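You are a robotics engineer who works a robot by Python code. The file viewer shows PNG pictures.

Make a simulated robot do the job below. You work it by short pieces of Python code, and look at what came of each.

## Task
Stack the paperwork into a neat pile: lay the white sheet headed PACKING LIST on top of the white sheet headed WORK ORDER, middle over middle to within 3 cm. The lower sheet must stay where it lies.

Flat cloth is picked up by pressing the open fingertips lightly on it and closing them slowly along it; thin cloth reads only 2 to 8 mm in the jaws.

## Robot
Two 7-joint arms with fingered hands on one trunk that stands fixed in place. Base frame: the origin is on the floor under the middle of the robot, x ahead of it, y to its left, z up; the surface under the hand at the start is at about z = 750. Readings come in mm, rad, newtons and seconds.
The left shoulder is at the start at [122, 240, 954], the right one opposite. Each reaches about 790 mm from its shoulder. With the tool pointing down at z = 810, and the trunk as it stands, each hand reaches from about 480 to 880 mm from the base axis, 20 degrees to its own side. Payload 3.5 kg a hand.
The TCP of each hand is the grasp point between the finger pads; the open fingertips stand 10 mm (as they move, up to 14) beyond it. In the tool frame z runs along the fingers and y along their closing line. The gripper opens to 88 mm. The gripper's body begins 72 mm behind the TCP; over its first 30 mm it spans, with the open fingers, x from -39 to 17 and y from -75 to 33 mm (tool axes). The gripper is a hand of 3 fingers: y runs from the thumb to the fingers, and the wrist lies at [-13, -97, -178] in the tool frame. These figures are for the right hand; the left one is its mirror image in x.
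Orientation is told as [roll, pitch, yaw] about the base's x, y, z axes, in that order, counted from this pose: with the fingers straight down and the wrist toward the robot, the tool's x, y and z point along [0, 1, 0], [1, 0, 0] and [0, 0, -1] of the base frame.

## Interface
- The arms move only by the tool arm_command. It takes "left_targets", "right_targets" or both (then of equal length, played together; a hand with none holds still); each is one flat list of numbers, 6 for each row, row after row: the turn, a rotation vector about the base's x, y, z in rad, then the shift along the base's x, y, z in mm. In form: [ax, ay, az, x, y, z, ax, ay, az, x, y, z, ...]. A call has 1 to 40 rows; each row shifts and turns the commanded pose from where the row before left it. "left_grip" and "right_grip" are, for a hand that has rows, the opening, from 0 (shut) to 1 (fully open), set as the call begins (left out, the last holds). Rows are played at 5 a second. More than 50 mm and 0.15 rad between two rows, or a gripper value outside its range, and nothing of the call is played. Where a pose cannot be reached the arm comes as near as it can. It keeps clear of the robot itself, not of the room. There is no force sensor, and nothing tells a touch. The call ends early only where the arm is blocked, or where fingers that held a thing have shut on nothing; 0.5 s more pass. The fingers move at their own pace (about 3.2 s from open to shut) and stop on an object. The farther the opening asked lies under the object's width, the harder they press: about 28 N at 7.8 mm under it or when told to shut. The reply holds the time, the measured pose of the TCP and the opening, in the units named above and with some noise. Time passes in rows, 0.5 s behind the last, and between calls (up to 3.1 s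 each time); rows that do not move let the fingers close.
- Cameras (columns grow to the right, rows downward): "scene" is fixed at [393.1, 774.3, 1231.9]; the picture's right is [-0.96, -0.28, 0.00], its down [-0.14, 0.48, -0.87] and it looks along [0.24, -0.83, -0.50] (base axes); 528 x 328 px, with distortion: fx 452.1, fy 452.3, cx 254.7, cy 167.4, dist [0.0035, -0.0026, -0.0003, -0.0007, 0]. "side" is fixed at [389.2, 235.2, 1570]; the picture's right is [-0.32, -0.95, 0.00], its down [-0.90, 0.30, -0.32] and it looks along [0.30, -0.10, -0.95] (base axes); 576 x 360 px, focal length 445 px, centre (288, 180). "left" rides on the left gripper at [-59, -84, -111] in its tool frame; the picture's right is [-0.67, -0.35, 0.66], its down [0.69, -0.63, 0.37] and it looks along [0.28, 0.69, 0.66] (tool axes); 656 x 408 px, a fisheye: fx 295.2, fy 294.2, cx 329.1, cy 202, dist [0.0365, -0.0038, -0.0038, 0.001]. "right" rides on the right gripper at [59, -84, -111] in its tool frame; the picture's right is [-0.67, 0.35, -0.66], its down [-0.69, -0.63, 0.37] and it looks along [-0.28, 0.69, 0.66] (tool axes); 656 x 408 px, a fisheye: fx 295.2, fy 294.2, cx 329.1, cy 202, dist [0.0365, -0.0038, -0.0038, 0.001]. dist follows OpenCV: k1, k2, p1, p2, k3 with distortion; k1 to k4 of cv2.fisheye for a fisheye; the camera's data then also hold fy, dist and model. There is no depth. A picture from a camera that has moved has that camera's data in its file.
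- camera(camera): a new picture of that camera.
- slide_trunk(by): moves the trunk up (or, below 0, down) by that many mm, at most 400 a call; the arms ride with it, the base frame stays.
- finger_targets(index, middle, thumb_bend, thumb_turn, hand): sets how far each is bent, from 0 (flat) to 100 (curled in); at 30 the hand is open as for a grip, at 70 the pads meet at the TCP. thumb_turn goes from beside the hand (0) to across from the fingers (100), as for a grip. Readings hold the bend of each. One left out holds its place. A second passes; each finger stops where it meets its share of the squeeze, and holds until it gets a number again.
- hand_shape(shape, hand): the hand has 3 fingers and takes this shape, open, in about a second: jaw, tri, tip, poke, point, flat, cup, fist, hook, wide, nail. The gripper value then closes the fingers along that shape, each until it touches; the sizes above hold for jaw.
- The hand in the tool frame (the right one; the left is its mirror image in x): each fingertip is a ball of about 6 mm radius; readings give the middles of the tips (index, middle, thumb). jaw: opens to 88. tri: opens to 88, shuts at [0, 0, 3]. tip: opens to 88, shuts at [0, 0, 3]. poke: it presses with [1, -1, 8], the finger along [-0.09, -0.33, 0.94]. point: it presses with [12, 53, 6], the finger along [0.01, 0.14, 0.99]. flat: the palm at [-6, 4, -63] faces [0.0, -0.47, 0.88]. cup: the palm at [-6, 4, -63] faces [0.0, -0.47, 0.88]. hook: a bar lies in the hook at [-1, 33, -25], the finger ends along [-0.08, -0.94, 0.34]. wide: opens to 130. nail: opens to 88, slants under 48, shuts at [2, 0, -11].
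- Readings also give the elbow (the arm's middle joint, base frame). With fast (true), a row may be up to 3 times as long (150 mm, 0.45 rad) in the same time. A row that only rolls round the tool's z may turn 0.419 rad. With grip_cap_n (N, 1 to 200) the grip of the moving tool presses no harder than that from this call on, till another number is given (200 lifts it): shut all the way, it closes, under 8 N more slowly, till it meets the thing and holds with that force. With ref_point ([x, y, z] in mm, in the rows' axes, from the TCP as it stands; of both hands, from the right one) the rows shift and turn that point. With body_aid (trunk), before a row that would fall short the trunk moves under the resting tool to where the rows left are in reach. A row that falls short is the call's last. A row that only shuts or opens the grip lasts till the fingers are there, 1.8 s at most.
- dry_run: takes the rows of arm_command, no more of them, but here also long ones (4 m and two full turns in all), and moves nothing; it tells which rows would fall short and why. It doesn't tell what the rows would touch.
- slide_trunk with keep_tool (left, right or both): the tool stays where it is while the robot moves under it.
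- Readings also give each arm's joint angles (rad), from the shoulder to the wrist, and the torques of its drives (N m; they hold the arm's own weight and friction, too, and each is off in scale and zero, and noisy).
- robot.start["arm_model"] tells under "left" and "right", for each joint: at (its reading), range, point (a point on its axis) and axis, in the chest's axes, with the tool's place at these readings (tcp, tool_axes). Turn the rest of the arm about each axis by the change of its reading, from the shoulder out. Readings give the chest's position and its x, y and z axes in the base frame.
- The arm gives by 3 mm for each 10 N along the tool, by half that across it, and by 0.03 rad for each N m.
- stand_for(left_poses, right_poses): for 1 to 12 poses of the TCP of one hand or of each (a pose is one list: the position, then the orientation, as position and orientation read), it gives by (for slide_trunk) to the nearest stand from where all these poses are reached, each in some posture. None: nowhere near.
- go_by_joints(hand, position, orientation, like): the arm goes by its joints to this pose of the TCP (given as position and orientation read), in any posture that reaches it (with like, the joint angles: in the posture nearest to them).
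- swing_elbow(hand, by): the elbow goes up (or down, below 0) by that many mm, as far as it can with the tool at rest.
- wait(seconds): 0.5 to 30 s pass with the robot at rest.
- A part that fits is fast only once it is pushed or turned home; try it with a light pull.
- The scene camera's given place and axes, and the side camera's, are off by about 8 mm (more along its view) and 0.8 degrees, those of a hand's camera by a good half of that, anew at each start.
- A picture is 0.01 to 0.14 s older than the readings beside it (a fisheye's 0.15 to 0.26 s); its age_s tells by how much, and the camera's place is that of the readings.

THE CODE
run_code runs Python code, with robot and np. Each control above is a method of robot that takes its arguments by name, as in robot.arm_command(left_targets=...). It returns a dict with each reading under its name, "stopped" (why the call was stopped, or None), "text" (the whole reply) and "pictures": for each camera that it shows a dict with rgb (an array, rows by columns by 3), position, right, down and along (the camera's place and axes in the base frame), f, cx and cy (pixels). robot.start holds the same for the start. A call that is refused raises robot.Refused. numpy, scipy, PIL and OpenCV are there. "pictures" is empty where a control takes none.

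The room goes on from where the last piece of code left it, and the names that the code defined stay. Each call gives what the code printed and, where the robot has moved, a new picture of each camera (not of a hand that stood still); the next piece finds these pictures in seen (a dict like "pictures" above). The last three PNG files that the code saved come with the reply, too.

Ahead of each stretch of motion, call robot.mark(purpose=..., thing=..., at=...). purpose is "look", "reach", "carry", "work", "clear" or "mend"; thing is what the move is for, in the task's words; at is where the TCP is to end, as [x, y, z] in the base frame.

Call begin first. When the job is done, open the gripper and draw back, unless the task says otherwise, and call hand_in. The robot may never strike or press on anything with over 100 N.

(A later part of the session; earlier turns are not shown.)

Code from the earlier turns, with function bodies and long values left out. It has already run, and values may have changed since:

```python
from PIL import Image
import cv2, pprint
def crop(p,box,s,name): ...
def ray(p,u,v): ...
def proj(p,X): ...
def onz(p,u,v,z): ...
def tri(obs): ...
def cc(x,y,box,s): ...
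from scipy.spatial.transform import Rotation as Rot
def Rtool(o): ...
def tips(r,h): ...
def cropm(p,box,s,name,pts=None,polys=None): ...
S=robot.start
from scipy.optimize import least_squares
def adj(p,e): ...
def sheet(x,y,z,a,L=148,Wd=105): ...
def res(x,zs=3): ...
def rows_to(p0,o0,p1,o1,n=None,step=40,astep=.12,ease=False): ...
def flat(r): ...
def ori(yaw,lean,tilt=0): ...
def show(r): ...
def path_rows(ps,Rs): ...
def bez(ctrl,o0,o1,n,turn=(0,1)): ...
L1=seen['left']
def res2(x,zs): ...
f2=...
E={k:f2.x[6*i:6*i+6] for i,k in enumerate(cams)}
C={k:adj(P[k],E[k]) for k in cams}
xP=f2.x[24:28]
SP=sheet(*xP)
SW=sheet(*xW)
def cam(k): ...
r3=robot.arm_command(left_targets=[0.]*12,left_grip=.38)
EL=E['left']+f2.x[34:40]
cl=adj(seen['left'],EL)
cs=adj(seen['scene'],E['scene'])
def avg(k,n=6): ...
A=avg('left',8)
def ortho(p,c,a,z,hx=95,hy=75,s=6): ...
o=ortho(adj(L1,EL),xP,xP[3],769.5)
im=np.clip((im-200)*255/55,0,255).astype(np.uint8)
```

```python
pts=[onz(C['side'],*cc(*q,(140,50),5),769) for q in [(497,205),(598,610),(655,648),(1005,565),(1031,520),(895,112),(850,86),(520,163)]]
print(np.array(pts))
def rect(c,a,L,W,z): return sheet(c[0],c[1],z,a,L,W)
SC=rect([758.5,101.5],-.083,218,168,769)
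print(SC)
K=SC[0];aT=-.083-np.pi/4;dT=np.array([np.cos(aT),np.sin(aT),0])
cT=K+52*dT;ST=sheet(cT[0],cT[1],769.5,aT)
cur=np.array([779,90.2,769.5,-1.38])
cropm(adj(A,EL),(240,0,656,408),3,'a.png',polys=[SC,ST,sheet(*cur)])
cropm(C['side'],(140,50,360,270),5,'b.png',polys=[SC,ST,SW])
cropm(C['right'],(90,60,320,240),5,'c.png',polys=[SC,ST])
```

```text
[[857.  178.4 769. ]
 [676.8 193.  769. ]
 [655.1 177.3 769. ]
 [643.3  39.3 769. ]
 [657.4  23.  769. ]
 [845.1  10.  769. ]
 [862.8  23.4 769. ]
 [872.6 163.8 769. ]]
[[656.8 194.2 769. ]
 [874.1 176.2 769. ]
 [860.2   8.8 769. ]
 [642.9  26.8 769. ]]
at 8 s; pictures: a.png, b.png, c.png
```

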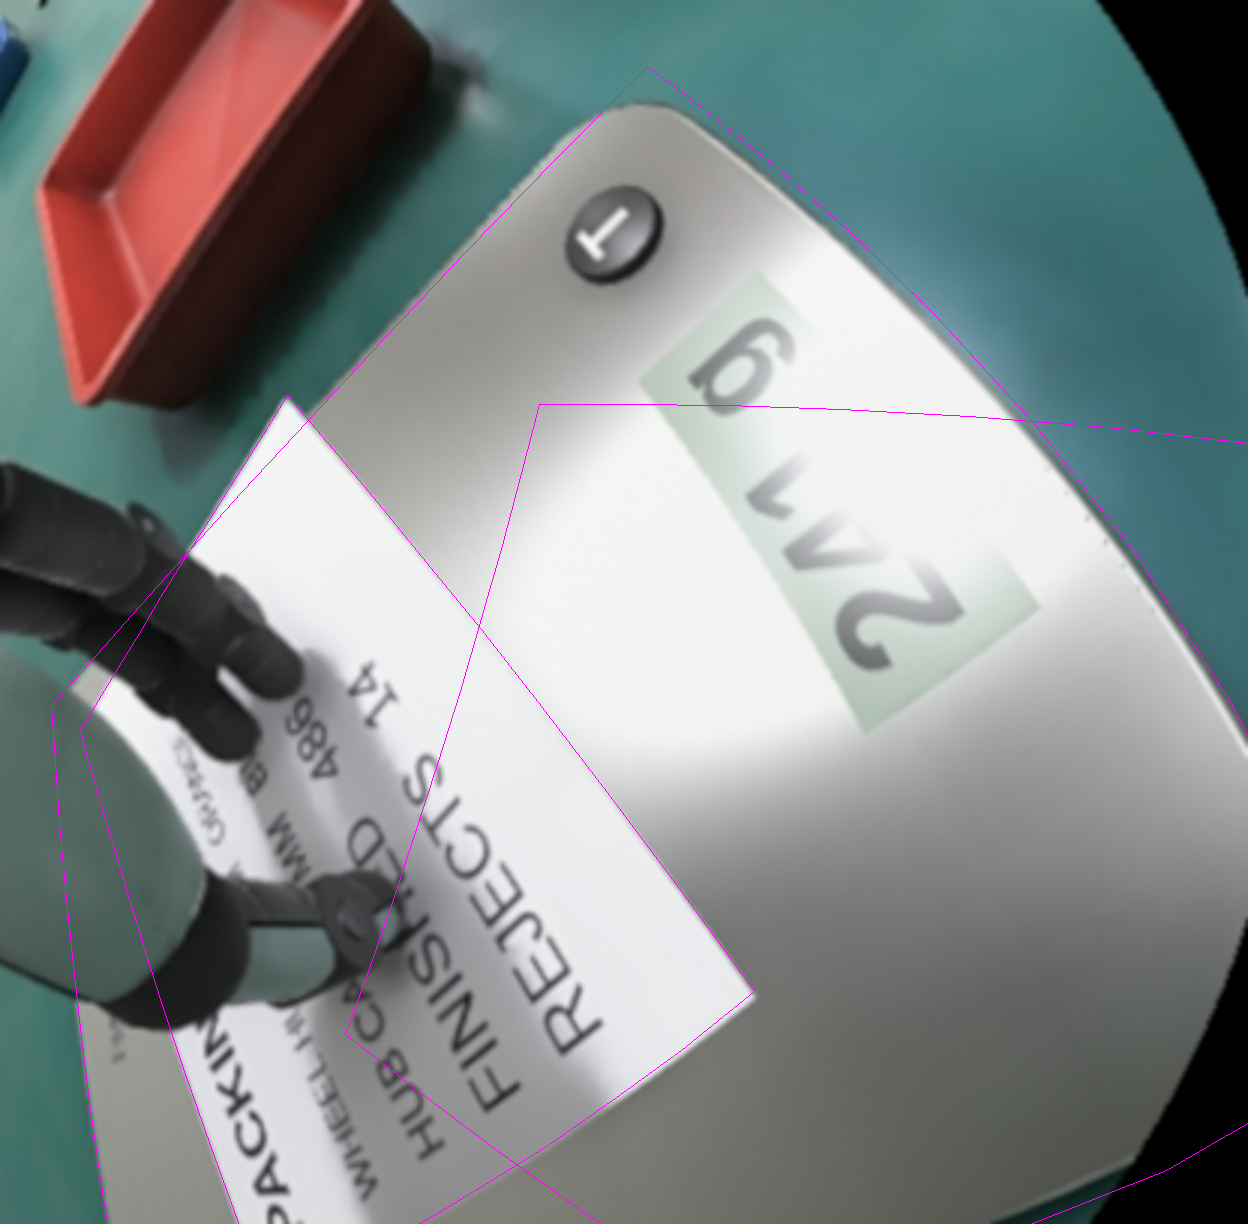

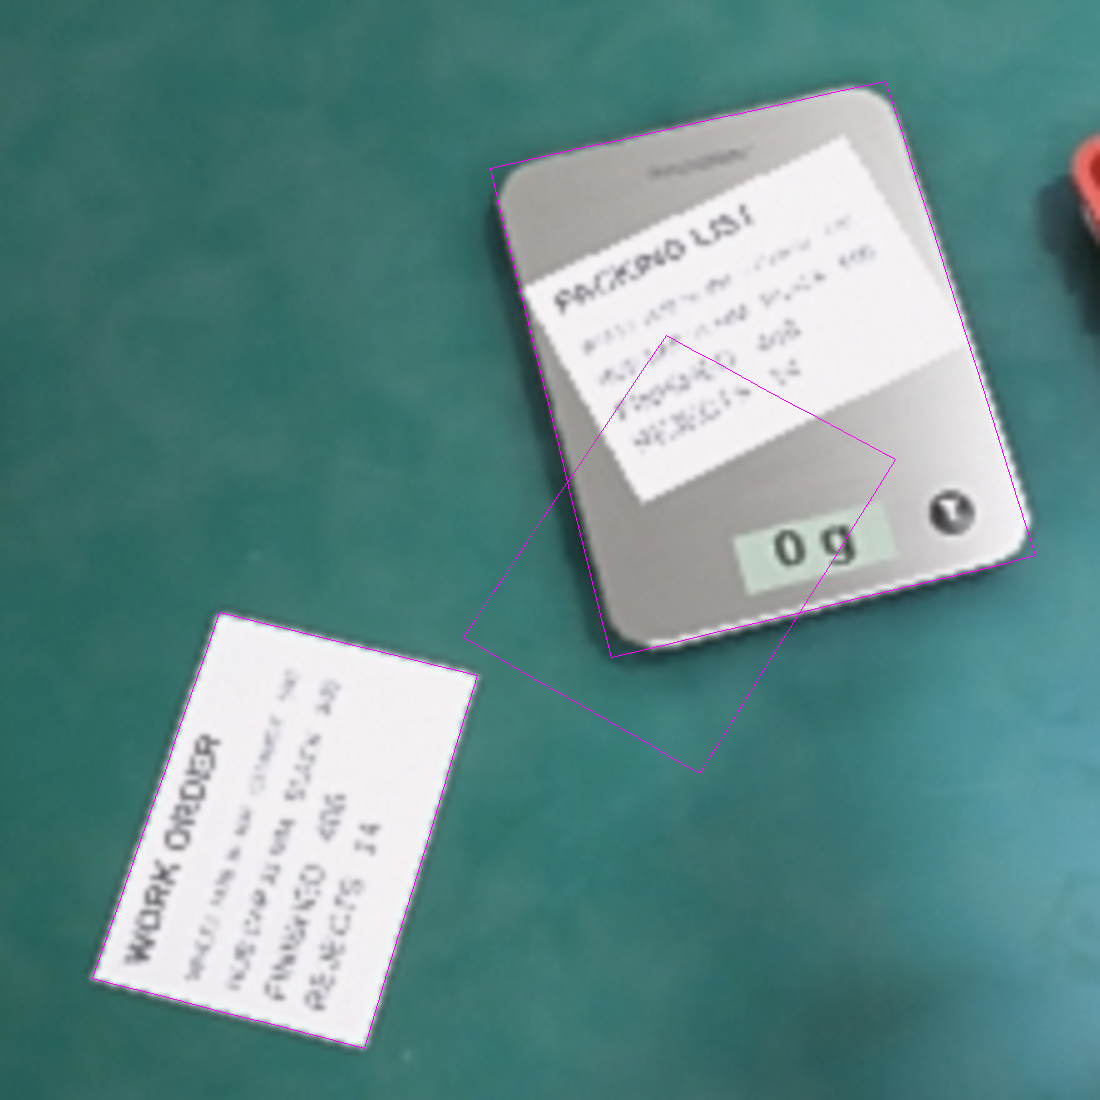

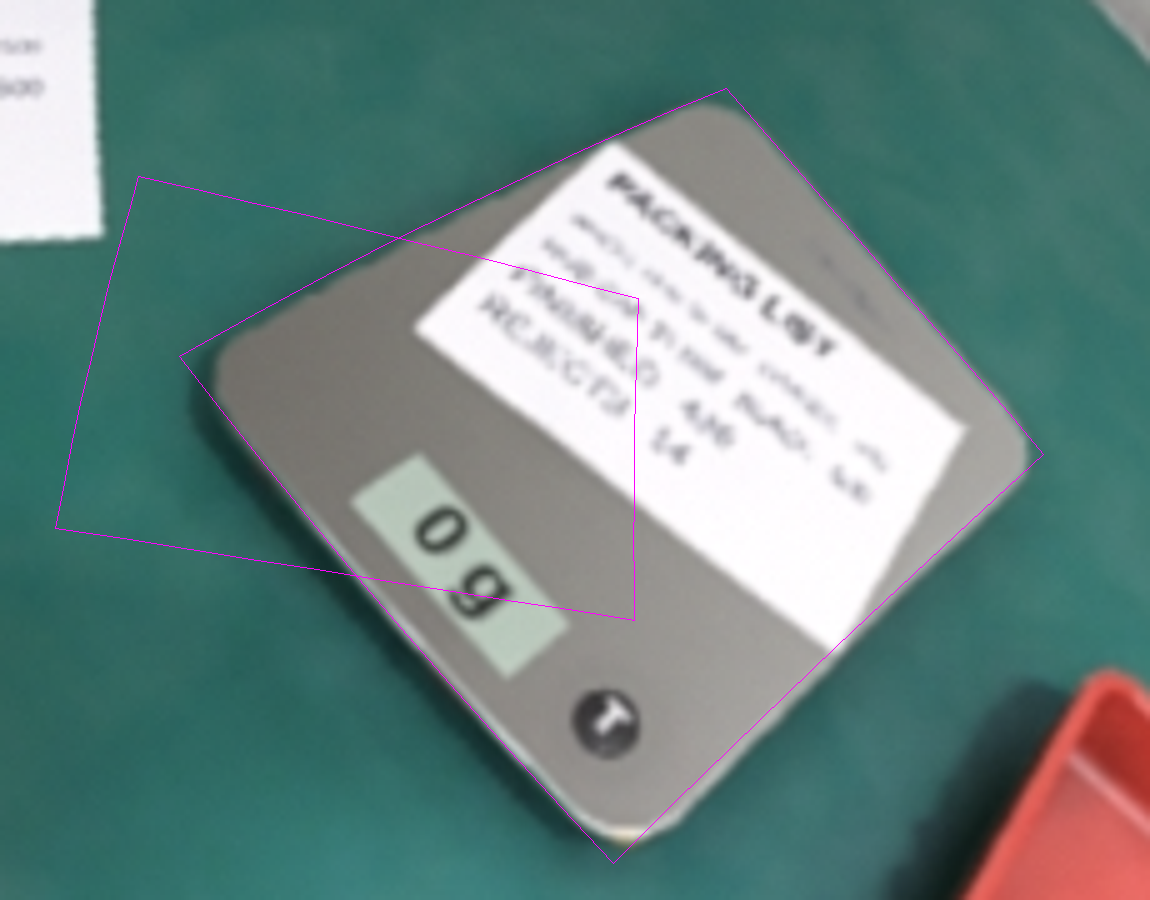

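```python
cmd=np.array(r3['left_position']);ocmd=list(r3['left_orientation'])
def moved(p,o,a,b):
    Rz=Rot.from_euler('z',b[3]-a[3])
    q=Rz.apply(np.array(p)-np.r_[a[:2],0])+np.r_[b[:2],0]
    return q,list((Rz*Rot.from_euler('xyz',o)).as_euler('xyz'))
tg=np.array([cT[0],cT[1],769.5,aT])
pA=cmd+[0,0,-1.0];oA=ori(ocmd[2],ocmd[0],-.02)
pE,oE=moved(pA,oA,cur,tg);pM,oM=moved(pA,oA,cur,cur+(tg-cur)*.45)
print(pM,pE,oE)
gg=K+32*dT+[0,0,2];oGr=[0,0,aT+np.pi/2]
rows=rows_to(cmd,ocmd,pA,oA,1)+bez([pA,pM],oA,oM,6)
test=rows+rows_to(pM,oM,pE,oE)+rows_to(pE,oE,pE+[0,0,20],oE)+rows_to(pE+[0,0,20],oE,gg+[0,0,30],oGr)+rows_to(gg+[0,0,30],oGr,gg,oGr)+rows_to(gg,oGr,gg+[0,0,30],oGr)+rows_to(gg+[0,0,30],oGr,[622,340,755],[0,0,.99])
d=robot.dry_run(left_targets=flat(test))['text'];print(len(test),d)
if 'every row' in d:
    robot.mark(purpose='work',thing='white sheet headed PACKING LIST',at=[float(v) for v in pE])
    r4=robot.arm_command(left_targets=flat(rows));show(r4);cmd=pM;ocmd=oM
    ex=sheet(*(cur+(tg-cur)*.45))
    cropm(adj(cam('left'),EL),(240,0,656,408),3,'a.png',polys=[SC,ex])
```

```text
[722.6 120.7 778.7] [674.1 151.4 778.7] [np.float64(0.19800000000000006), np.float64(-0.02000000000000024), np.float64(-0.9043981633974482)]
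32 every row is in reach
left fingertips at the last pose, as now bent (base frame): [[636.0, 357.0, 753.0], [624.0, 363.0, 753.0], [605.0, 319.0, 754.0]]
stopped None
time 9.6
left_position [722.2, 119.4, 779.2]
left_orientation [0.2, -0.021, -1.184]
left_finger_gap 24.3
left_bend [58.0, 60.0, 58.0, 100.0]
left_fingertips [[-5.0, 18.5, 4.3], [8.7, 16.5, 3.0], [-0.3, -18.7, 1.6]]
left_joint angles [1.396, 0.592, -0.346, 1.237, 1.592, -1.653, -0.202]
left_joint torques [11.9, 4.72, 2.45, 1.56, 0.08, -0.55, -0.02]
chest position [90.3, 0.8, 968.1]
tips [[725.5, 100.6, 774.4], [736.9, 107.5, 778.3], [715.2, 136.7, 777.2]]
at 10 s; pictures: scene, left, side, a.png
```

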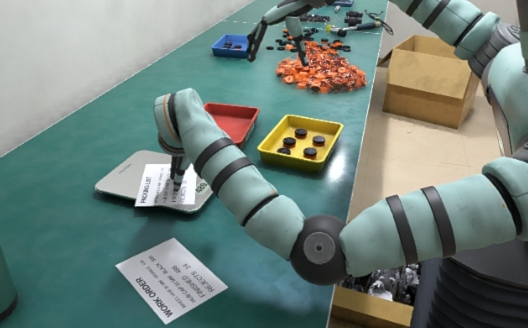

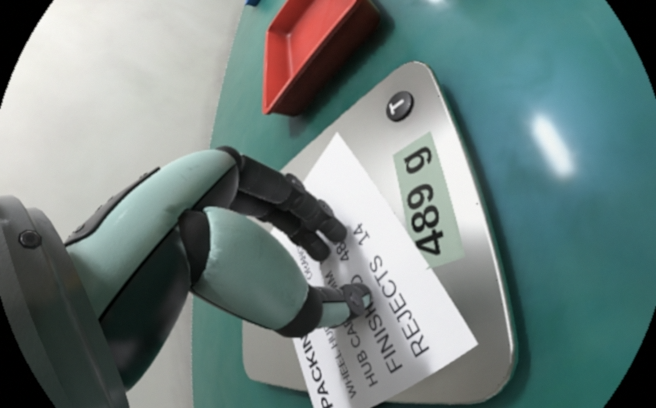

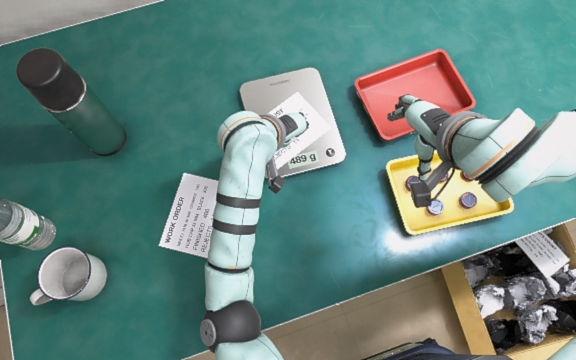

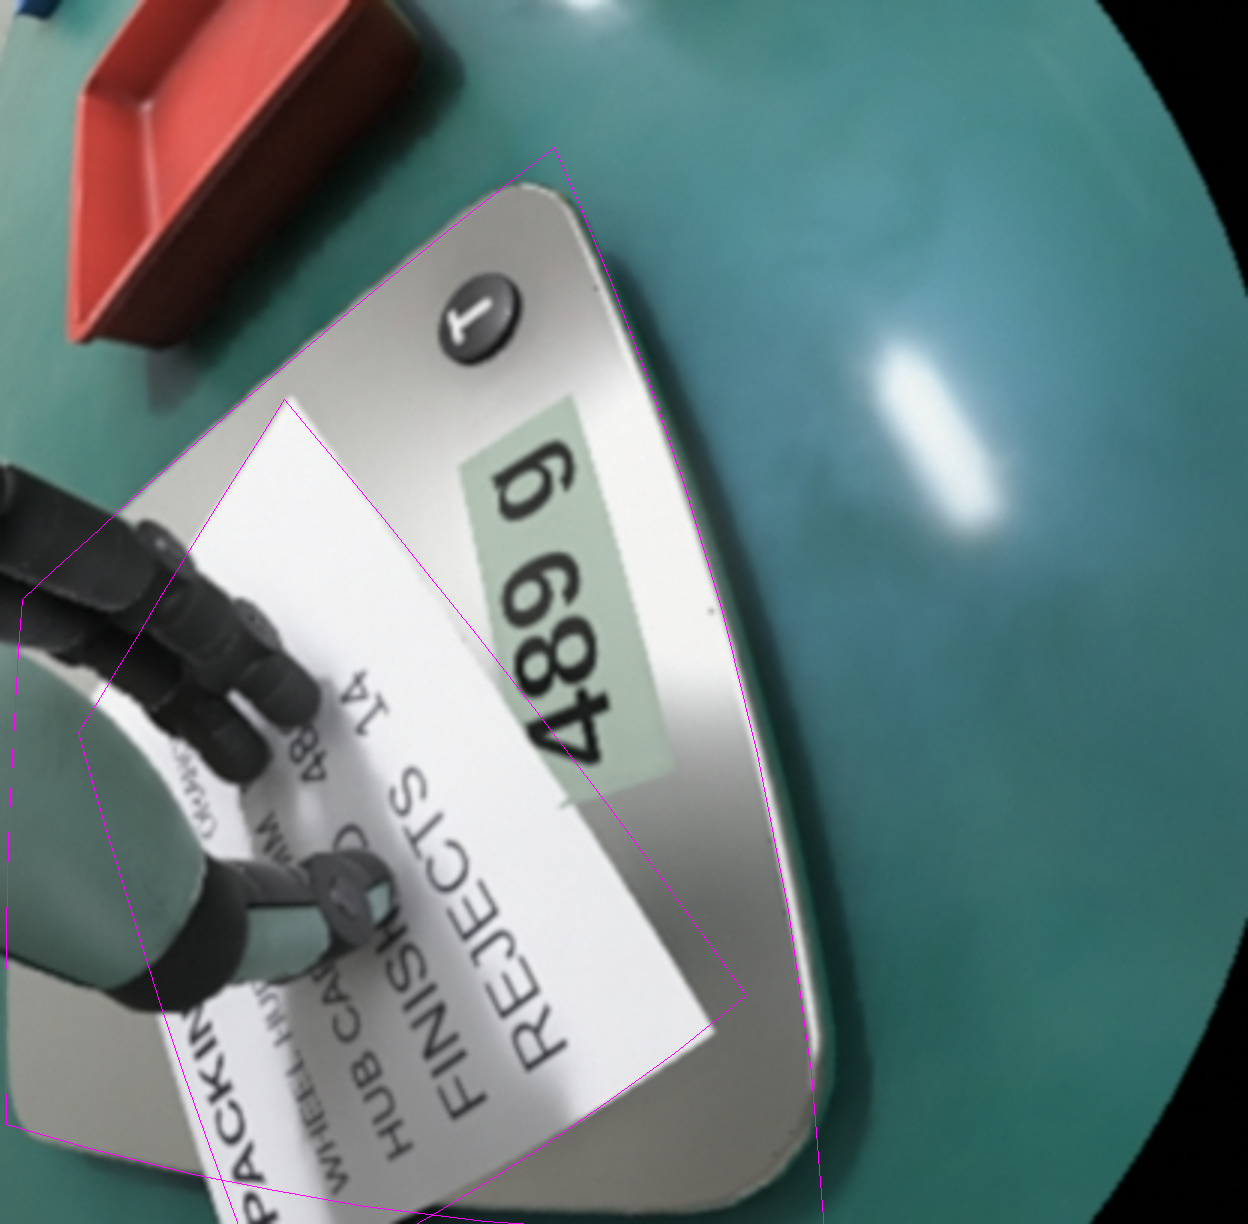

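```python
cl=adj(seen['left'],EL)
def fit2(c2,c3):
    u=(c2-c3);L=np.linalg.norm(u[:2]);a=np.arctan2(u[1],u[0]);v=np.array([-np.sin(a),np.cos(a),0])
    c=(c2+c3)/2+52.5*v;return np.r_[c,a],L
cur,L=fit2(onz(cl,*cc(292,394,(240,0),3),769.3),onz(cl,*cc(716,1031,(240,0),3),769.3));print(cur.round(3).tolist(),L)
cT=K+49*dT;tg=np.array([cT[0],cT[1],769.5,aT+.06])
pE,oE=moved(cmd,ocmd,cur,tg);print(pE,oE)
rows=bez([cmd,pE],ocmd,oE,7)
robot.mark(purpose='work',thing='white sheet headed PACKING LIST',at=[float(v) for v in pE])
r5=robot.arm_command(left_targets=flat(rows));show(r5);cmd=pE;ocmd=oE
ST=sheet(cT[0],cT[1],769.3,aT)
cropm(adj(cam('left'),EL),(240,0,656,408),3,'a.png',polys=[SC,ST])
cropm(adj(cam('right'),E['right']),(60,50,320,240),4,'c.png',polys=[SC,ST])
```

```text
[741.424, 118.241, 769.3, -1.203] 148.0543250658789
[670.1 151.9 778.7] [np.float64(0.1979999999999999), np.float64(-0.019999999999999796), np.float64(-0.7912375656675472)]
stopped None
time 11.4
left_position [669.0, 151.9, 779.0]
left_orientation [0.196, -0.028, -0.793]
left_finger_gap 24.3
left_bend [58.0, 60.0, 58.0, 100.0]
left_fingertips [[-5.0, 18.5, 4.3], [8.7, 16.5, 3.0], [-0.3, -18.7, 1.6]]
left_joint angles [1.213, 0.74, -0.37, 1.691, 1.408, -1.702, 0.417]
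left_joint torques [9.77, 5.52, 3.06, 1.72, 0.12, -0.6, 0.0]
chest position [90.0, 0.9, 968.1]
tips [[679.2, 135.8, 774.3], [687.1, 146.5, 778.2], [655.9, 165.2, 776.8]]
at 11 s; pictures: scene, left, side, a.png, c.png
```

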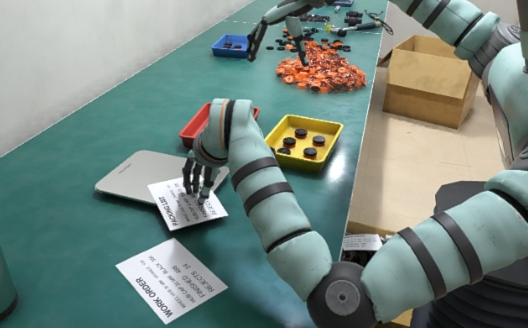

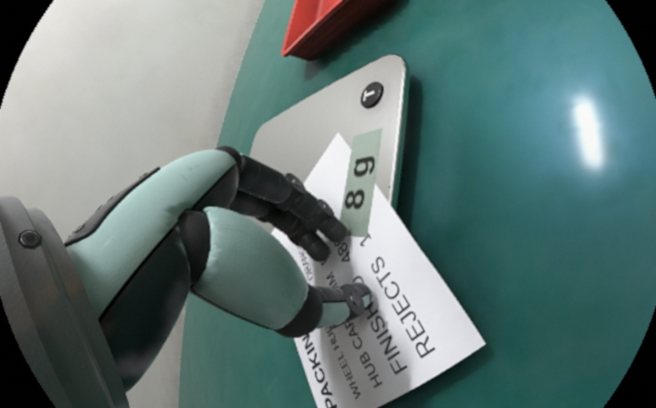

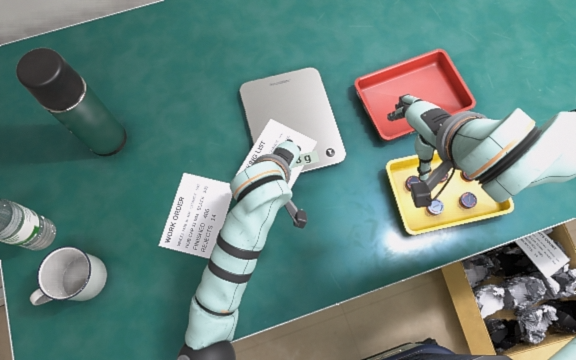

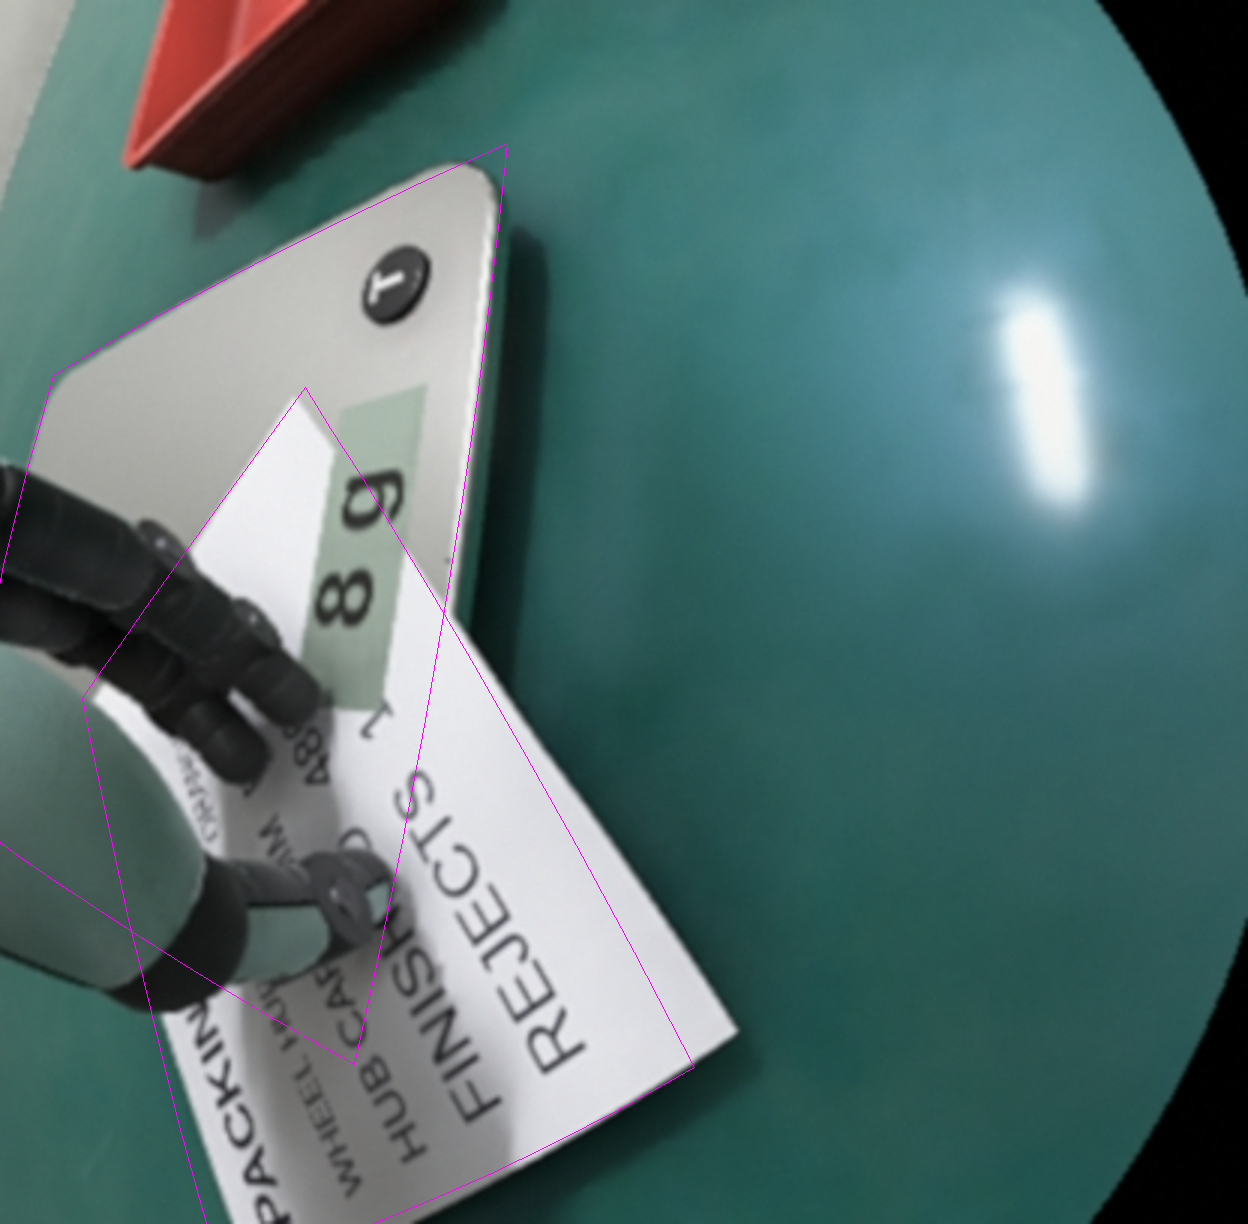

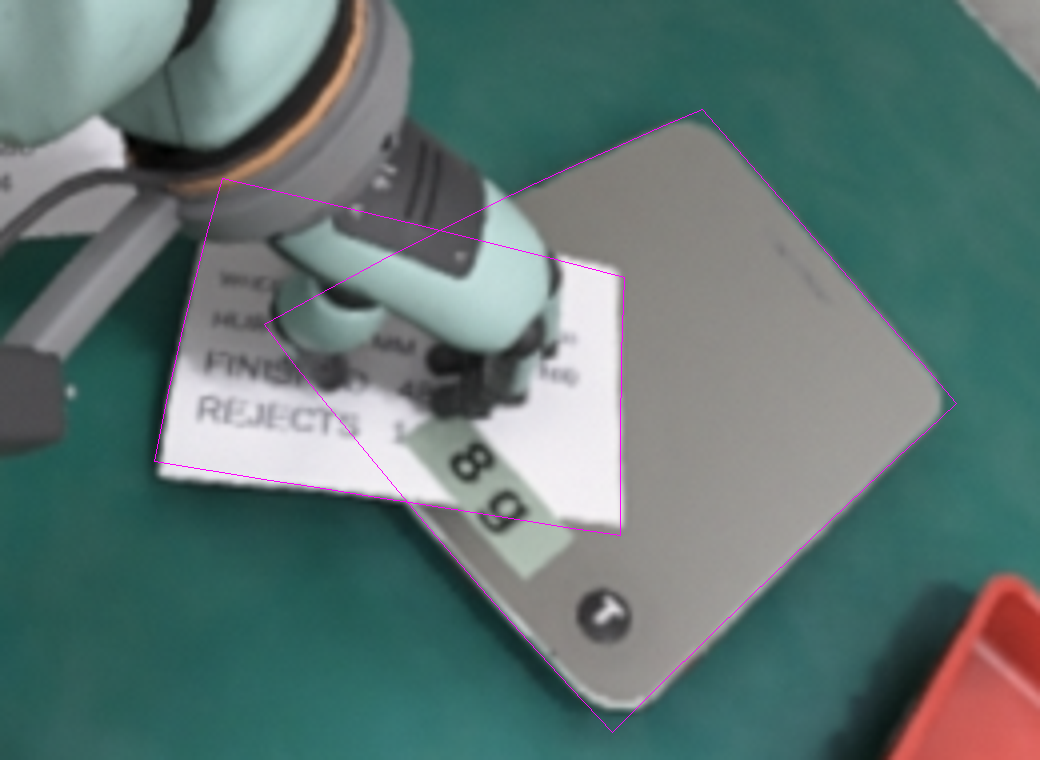

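```python
cl=adj(seen['left'],EL)
cur,L=fit2(onz(cl,*cc(294,395,(240,0),3),769.3),onz(cl,*cc(740,1031,(240,0),3),769.3));print(cur.round(3).tolist(),L)
def uv(a): return np.array([np.cos(a),np.sin(a),0]),np.array([-np.sin(a),np.cos(a),0])
u,v=uv(cur[3]);sa,sb=uv(-.083)
for off in (14,18,22):
    G=cur[:3]-off*u
    print(off,G,'thumb clear',-(G-58.5*v-K)@sa,'index clear',(G+58.5*v+5*u-K)@sb)
OFF=19
G=cur[:3]-OFF*u;oGr=[0,0,cur[3]+np.pi/2]
pH=np.r_[G[:2],794]
rows=[[0,0,0,0,0,7.]]+bez([cmd+[0,0,7],cmd+[0,0,30],pH],ocmd,oGr,14)
print(np.linalg.norm(np.array(rows)[:,:3],axis=1).max())
d=robot.dry_run(left_targets=flat(rows))['text'];print(d)
if 'every row' in d:
    robot.mark(purpose='reach',thing='white sheet headed PACKING LIST',at=[float(G[0]),float(G[1]),764.])
    r6=robot.arm_command(left_targets=flat(rows),left_grip=1.);show(r6);cmd=pH;ocmd=oGr
    if r6['stopped'] is None:
        r7=robot.hand_shape(shape='wide',hand='left');show(r7)
```

```text
[685.364, 157.284, 769.3, -0.797] 149.25630216480621
14 [675.6 167.3 769.3] thumb clear 17.397166097737717 index clear 15.635354994277309
18 [672.8 170.2 769.3] thumb clear 20.420261938857177 index clear 18.254685354389707
22 [670.  173.  769.3] thumb clear 23.443357779976637 index clear 20.874015714502107
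0.14262745248016503
every row is in reach
left fingertips at the last pose, as now bent (base frame): [[687.0, 181.0, 790.0], [676.0, 190.0, 791.0], [656.0, 158.0, 792.0]]
stopped None
time 14.9
left_position [672.9, 170.7, 790.5]
left_orientation [-0.002, -0.004, 0.775]
left_finger_gap 81.8
left_bend [30.0, 30.0, 34.0, 97.0]
left_fingertips [[-4.8, 49.1, 1.1], [8.1, 50.7, 3.5], [-0.5, -50.4, 1.0]]
left_joint angles [1.384, 0.524, -0.466, 1.553, 1.536, -2.882, 2.606]
left_joint torques [13.32, 3.72, 4.78, 2.79, -0.35, -0.2, 0.02]
chest position [90.6, 0.7, 968.1]
tips [[711.3, 201.6, 789.6], [703.5, 212.0, 787.2], [637.2, 135.1, 789.3]]
stopped None
time 16.1
left_position [672.9, 170.7, 790.4]
left_orientation [-0.001, -0.003, 0.77]
left_finger_gap 128.5
left_bend [14.0, 16.0, 0.0, 100.0]
left_fingertips [[-5.4, 69.3, -11.2], [8.9, 69.2, -10.5], [0.0, -70.0, -11.4]]
left_joint angles [1.382, 0.524, -0.466, 1.555, 1.534, -2.88, 2.602]
left_joint torques [13.57, 3.66, 4.25, 2.78, -0.33, -0.26, 0.07]
chest position [90.6, 0.7, 968.1]
tips [[726.4, 215.0, 801.8], [716.4, 225.2, 801.1], [622.6, 122.0, 801.6]]
at 16 s; pictures: scene, left, side
```

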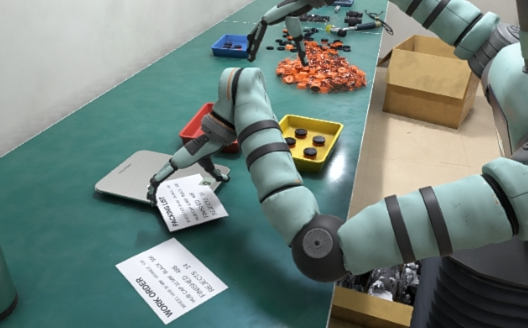

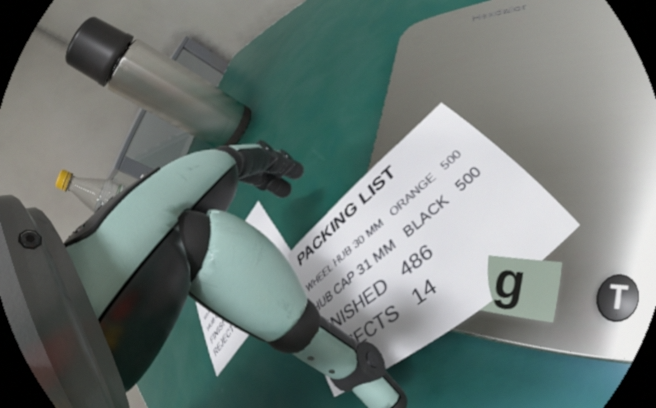

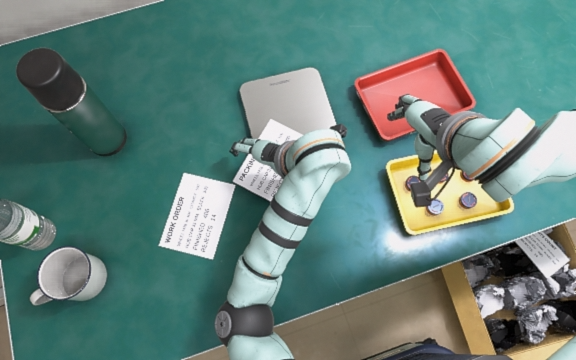

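```python
A7=avg('left',6);cl=adj(A7,EL)
cropm(cl,(190,80,600,408),3,'a.png',pts=tips(r7,'left'),polys=[SC,sheet(*cur),SW])
cropm(adj(avg('scene',6),E['scene']),(120,100,260,250),7,'b.png',pts=tips(r7,'left'))
cropm(adj(cam('right'),E['right']),(0,0,320,260),4,'c.png',pts=tips(r7,'left'))
M=S['arm_model']['left']
def fk(q,r):
    Rr=np.eye(3);t=np.zeros(3);pts=[]
    for i in range(7):
        p=np.array(M['point'][i]);a=np.array(M['axis'][i]);pts.append(Rr@p+t)
        Ri=Rot.from_rotvec(a/np.linalg.norm(a)*(q[i]-M['at'][i])).as_matrix()
        t=t+Rr@(p-Ri@p);Rr=Rr@Ri
    Cx=np.array(r['chest axes']).T;c=np.array(r['chest position'])
    return c+Cx@(Rr@np.array(M['tcp'])+t),Cx@Rr@np.array(M['tool_axes']).T,c+np.array(pts)@Cx.T
q7=np.array(r7['left_joint angles']);print(fk(q7,r7),r7['left_elbow'])
def ik(p,o,ez,q0):
    def e(q):
        a,R,pts=fk(q,r7);return np.r_[a-p,300*Rot.from_matrix(R@Rtool(o).T).as_rotvec(),(pts[3][2]-ez)*.3]
    s=least_squares(e,q0);return s.x,s.cost
with np.printoptions(precision=2):
  for p,o in (([672,171,794],oGr),([672,171,760],oGr),([623,339,780],[0,0,.99]),([623,339,752],[0,0,.99])):
    for ez in (820,860,900,950,1000,1050,1100):
        print(p,ez,*ik(np.array(p),o,ez,q7))
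print(r6['text'])
```

```text
(array([668.6, 171.7, 795.6]), array([[-0.7,  0.7,  0. ],
       [ 0.7,  0.7,  0. ],
       [-0. ,  0. , -1. ]]), array([[123.2, 172.4, 954.5],
       [147.2, 235. , 961.4],
       [223.3, 259. , 919.1],
       [415.6, 295.8, 835.8],
       [487.6, 242.7, 870.2],
       [589.5, 112.7, 972.8],
       [613.4, 135.9, 929.1]])) [413.8, 297.7, 834.5]
[672, 171, 794] 820 [ 1.35  0.43 -0.35  1.53  1.4  -2.89  2.5 ] 1.033697439630749e-25
[672, 171, 794] 860 [ 1.44  0.62 -0.6   1.54  1.56 -2.71  2.57] 1.188394362522254e-25
[672, 171, 794] 900 [ 1.56  0.74 -0.83  1.54  1.62 -2.5   2.57] 1.4655131340435843e-25
[672, 171, 794] 950 [ 1.72  0.85 -1.11  1.55  1.67 -2.25  2.54] 5.938916312887188e-25
[672, 171, 794] 1000 [ 1.92  0.91 -1.42  1.55  1.72 -2.01  2.51] 3.984436564411856e-26
[672, 171, 794] 1050 [ 2.14  0.91 -1.75  1.55  1.78 -1.75  2.47] 1.2069747768786807e-25
[672, 171, 794] 1100 [ 2.37  0.83 -2.11  1.55  1.86 -1.45  2.4 ] 3.3214337320333637e-25
[672, 171, 760] 820 [ 1.33  0.51 -0.49  1.53  1.3  -2.65  2.42] 3.508193457866057e-26
[672, 171, 760] 860 [ 1.43  0.66 -0.73  1.53  1.45 -2.5   2.5 ] 9.490878861252441e-26
[672, 171, 760] 900 [ 1.56  0.77 -0.95  1.54  1.54 -2.32  2.52] 2.724453201766374e-26
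[672, 171, 760] 950 [ 1.73  0.86 -1.24  1.54  1.61 -2.1   2.52] 2.3608634327500346e-25
[672, 171, 760] 1000 [ 1.94  0.89 -1.55  1.55  1.67 -1.86  2.51] 1.2434595181591771e-25
[672, 171, 760] 1050 [ 2.16  0.86 -1.89  1.54  1.73 -1.6   2.47] 1.6968417116691014e-25
[672, 171, 760] 1100 [ 2.39  0.74 -2.27  1.54  1.84 -1.28  2.41] 8.616436266916067e-26
[623, 339, 780] 820 [ 1.09  0.84 -0.25  1.77  2.13 -3.37  3.1 ] 2.6122346556072595e-27
[623, 339, 780] 860 [ 1.16  1.01 -0.44  1.77  1.66 -2.65  2.59] 8.679282803477342e-26
[623, 339, 780] 900 [ 1.27  1.14 -0.65  1.78  1.66 -2.43  2.57] 3.2717686496464383e-26
[623, 339, 780] 950 [ 1.46  1.27 -0.97  1.79  1.67 -2.19  2.54] 6.886326844305672e-26
[623, 339, 780] 1000 [ 1.74  1.34 -1.36  1.8   1.68 -1.95  2.51] 7.55424681734002e-26
[623, 339, 780] 1050 [ 2.07  1.34 -1.81  1.8   1.68 -1.71  2.49] 8.451672787391979e-26
[623, 339, 780] 1100 [ 2.38  1.25 -2.25  1.79  1.71 -1.44  2.46] 5.281951165988015e-26
[623, 339, 752] 820 [ 1.06  0.89 -0.33  1.76  1.49 -2.65  2.5 ] 1.1243435571306376e-23
[623, 339, 752] 860 [ 1.14  1.04 -0.53  1.77  1.54 -2.47  2.52] 4.482025182985154e-26
[623, 339, 752] 900 [ 1.26  1.16 -0.75  1.78  1.57 -2.29  2.53] 2.4181111861439007e-26
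[623, 339, 752] 950 [ 1.48  1.27 -1.07  1.78  1.6  -2.07  2.52] 1.7754256529477724e-24
[623, 339, 752] 1000 [ 1.77  1.33 -1.48  1.79  1.61 -1.84  2.52] 2.63219402636584e-26
[623, 339, 752] 1050 [ 2.09  1.3  -1.93  1.79  1.63 -1.6   2.51] 8.358245901677182e-26
[623, 339, 752] 1100 [ 2.39  1.18 -2.36  1.78  1.66 -1.32  2.49] 9.751947216793173e-26
time: 14.9
left_position: [672.9, 170.7, 790.5]
left_orientation: [-0.002, -0.004, 0.775]
left_finger_gap: 81.8
left_shape: jaw
left_bend: [30.0, 30.0, 34.0, 97.0]
left_fingertips: [[-4.8, 49.1, 1.1], [8.1, 50.7, 3.5], [-0.5, -50.4, 1.0]]
left_joint angles: [1.384, 0.524, -0.466, 1.553, 1.536, -2.882, 2.606]
left_joint torques: [13.32, 3.72, 4.78, 2.79, -0.35, -0.2, 0.02]
left_elbow: [413.8, 297.7, 834.5]
right_position: [566.7, -7.5, 991.4]
right_orientation: [-0.002, 0.001, 0.001]
right_finger_gap: 87.6
right_shape: jaw
right_bend: [30.0, 30.0, 30.0, 97.0]
right_fingertips: [[5.2, 48.6, 1.8], [-8.7, 50.2, 2.9], [0.2, -50.1, 1.0]]
right_joint angles: [2.37, 0.845, -1.292, 1.728, 2.072, -1.962, 2.042]
right_joint torques: [11.66, 3.15, 4.64, -2.61, -0.33, -0.2, -0.03]
right_elbow: [404.5, -298.3, 1122.2]
left joints allow a turn about the tool's z of: [2.967, -0.175]
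trunk travel left (down, up): [-67.0, 388.0]
chest position: [90.6, 0.7, 968.1]
chest axes: [[0.9215, -0.0001, -0.3883], [0.0, 1.0, -0.0002], [0.3883, 0.0002, 0.9215]]
at 16 s; pictures: a.png, b.png, c.png
```

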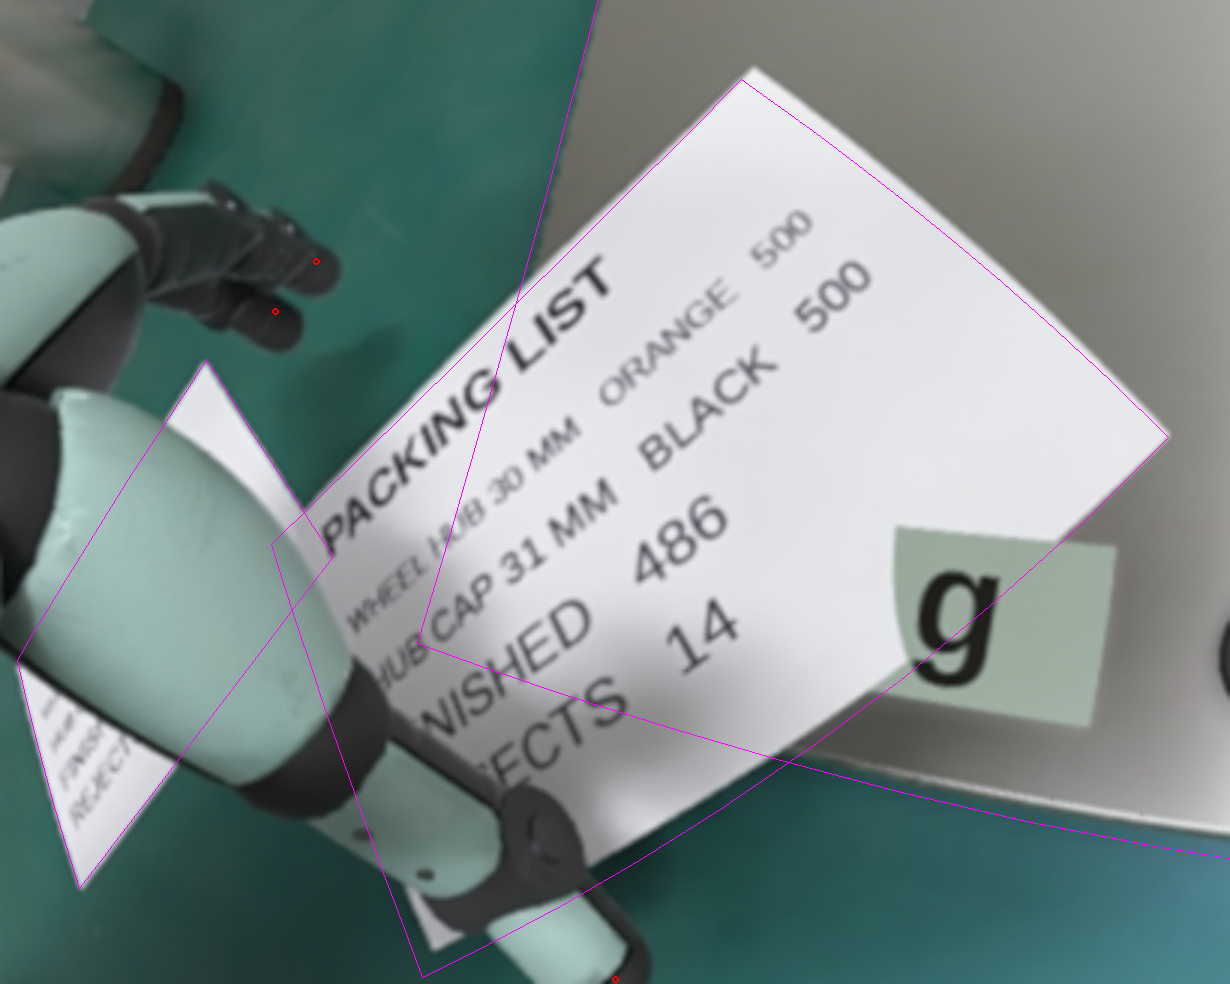

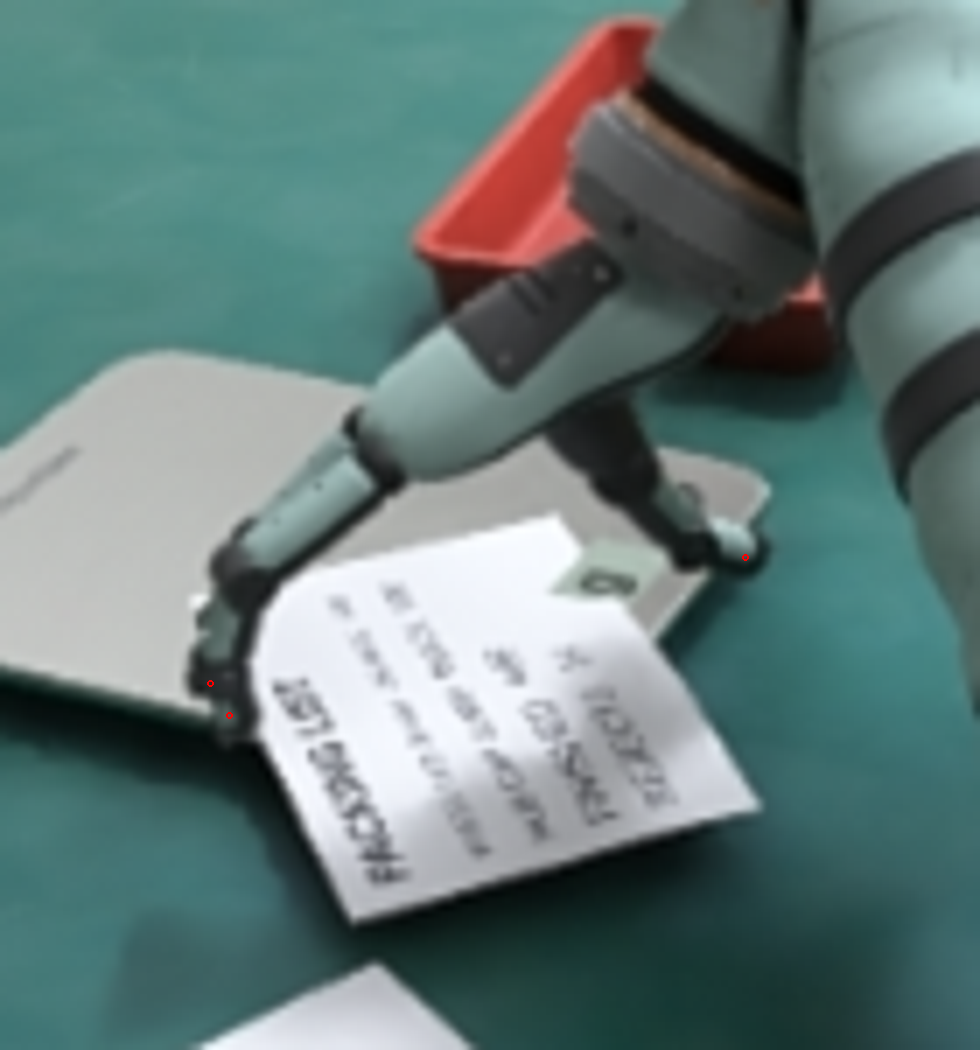

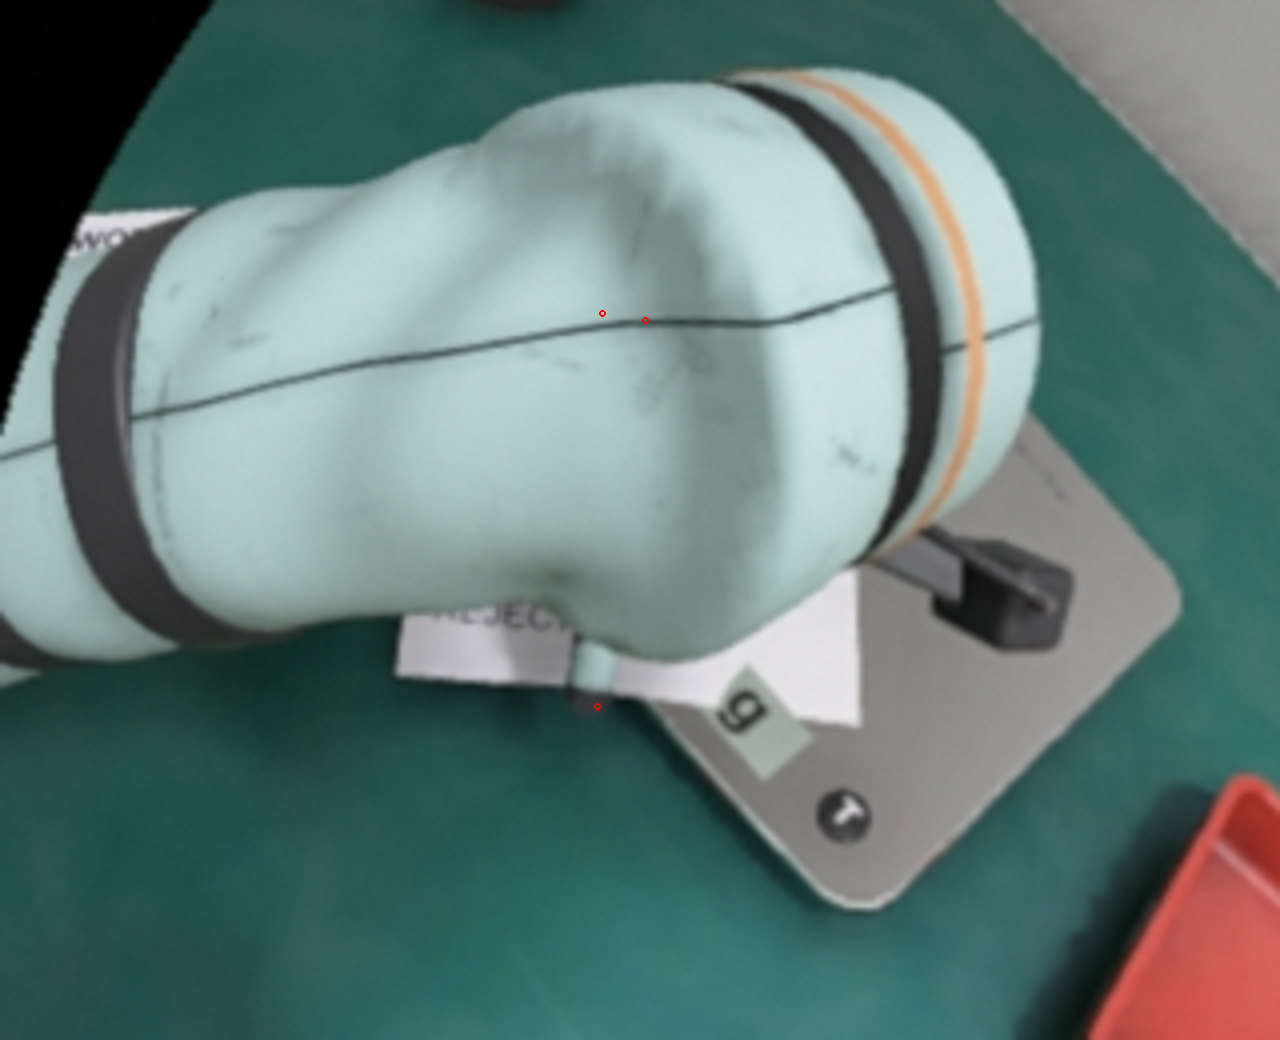

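```python
cs=adj(avg('scene',6),E['scene']);cr=adj(avg('right',6),E['right']);cd=adj(avg('side',6),E['side'])
b=(190,80);bs=(120,100)
print('c2',tri([(cl,*cc(1171,434,b,3)),(cs,*cc(559,513,bs,7)),(cr,*cc(861,726,(0,0),4))]))
print('c3',tri([(cl,*cc(433,952,b,3)),(cs,*cc(763,808,bs,7)),(cr,*cc(395,676,(0,0),4))]))
print('c1',tri([(cl,*cc(754,66,b,3)),(cs,*cc(187,599,bs,7))]),onz(cl,*cc(754,66,b,3),769.3))
for z in (769,765,761): print('c0',onz(cs,*cc(354,925,bs,7),z))
print(sheet(*cur))
o1=ortho(cl,cur,cur[3],769.3,s=5);o2_=ortho(cs,cur,cur[3],769.3,s=5);o3=ortho(cd,cur,cur[3],769.3,s=5)
for o,n in ((o1,'a'),(o2_,'b'),(o3,'c')):
    o=o.copy();cv2.rectangle(o,(105,112),(845,637),(255,0,255),1);Image.fromarray(o).save(n+'.png')
print('table edge',onz(cd,188,358,750),onz(cd,440,268,750))
```

```text
c2 (array([698.7,  67.8, 770.5]), [1.0, 0.7, 0.6])
c3 (array([599.5, 176.7, 765. ]), [0.6, 0.2, 0.6])
c1 (array([777.3, 138.3, 769.5]), [0.1, 0.1]) [777.6 138.4 769.3]
c0 [673.7 252.8 769. ]
c0 [676.2 248.3 765. ]
c0 [678.7 243.8 761. ]
[[671.2 246.9 769.3]
 [774.6 141.  769.3]
 [699.5  67.7 769.3]
 [596.1 173.5 769.3]]
table edge [400.1 411.1 750. ] [398.5 -62.6 750. ]
at 16 s; pictures: a.png, b.png, c.png
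```

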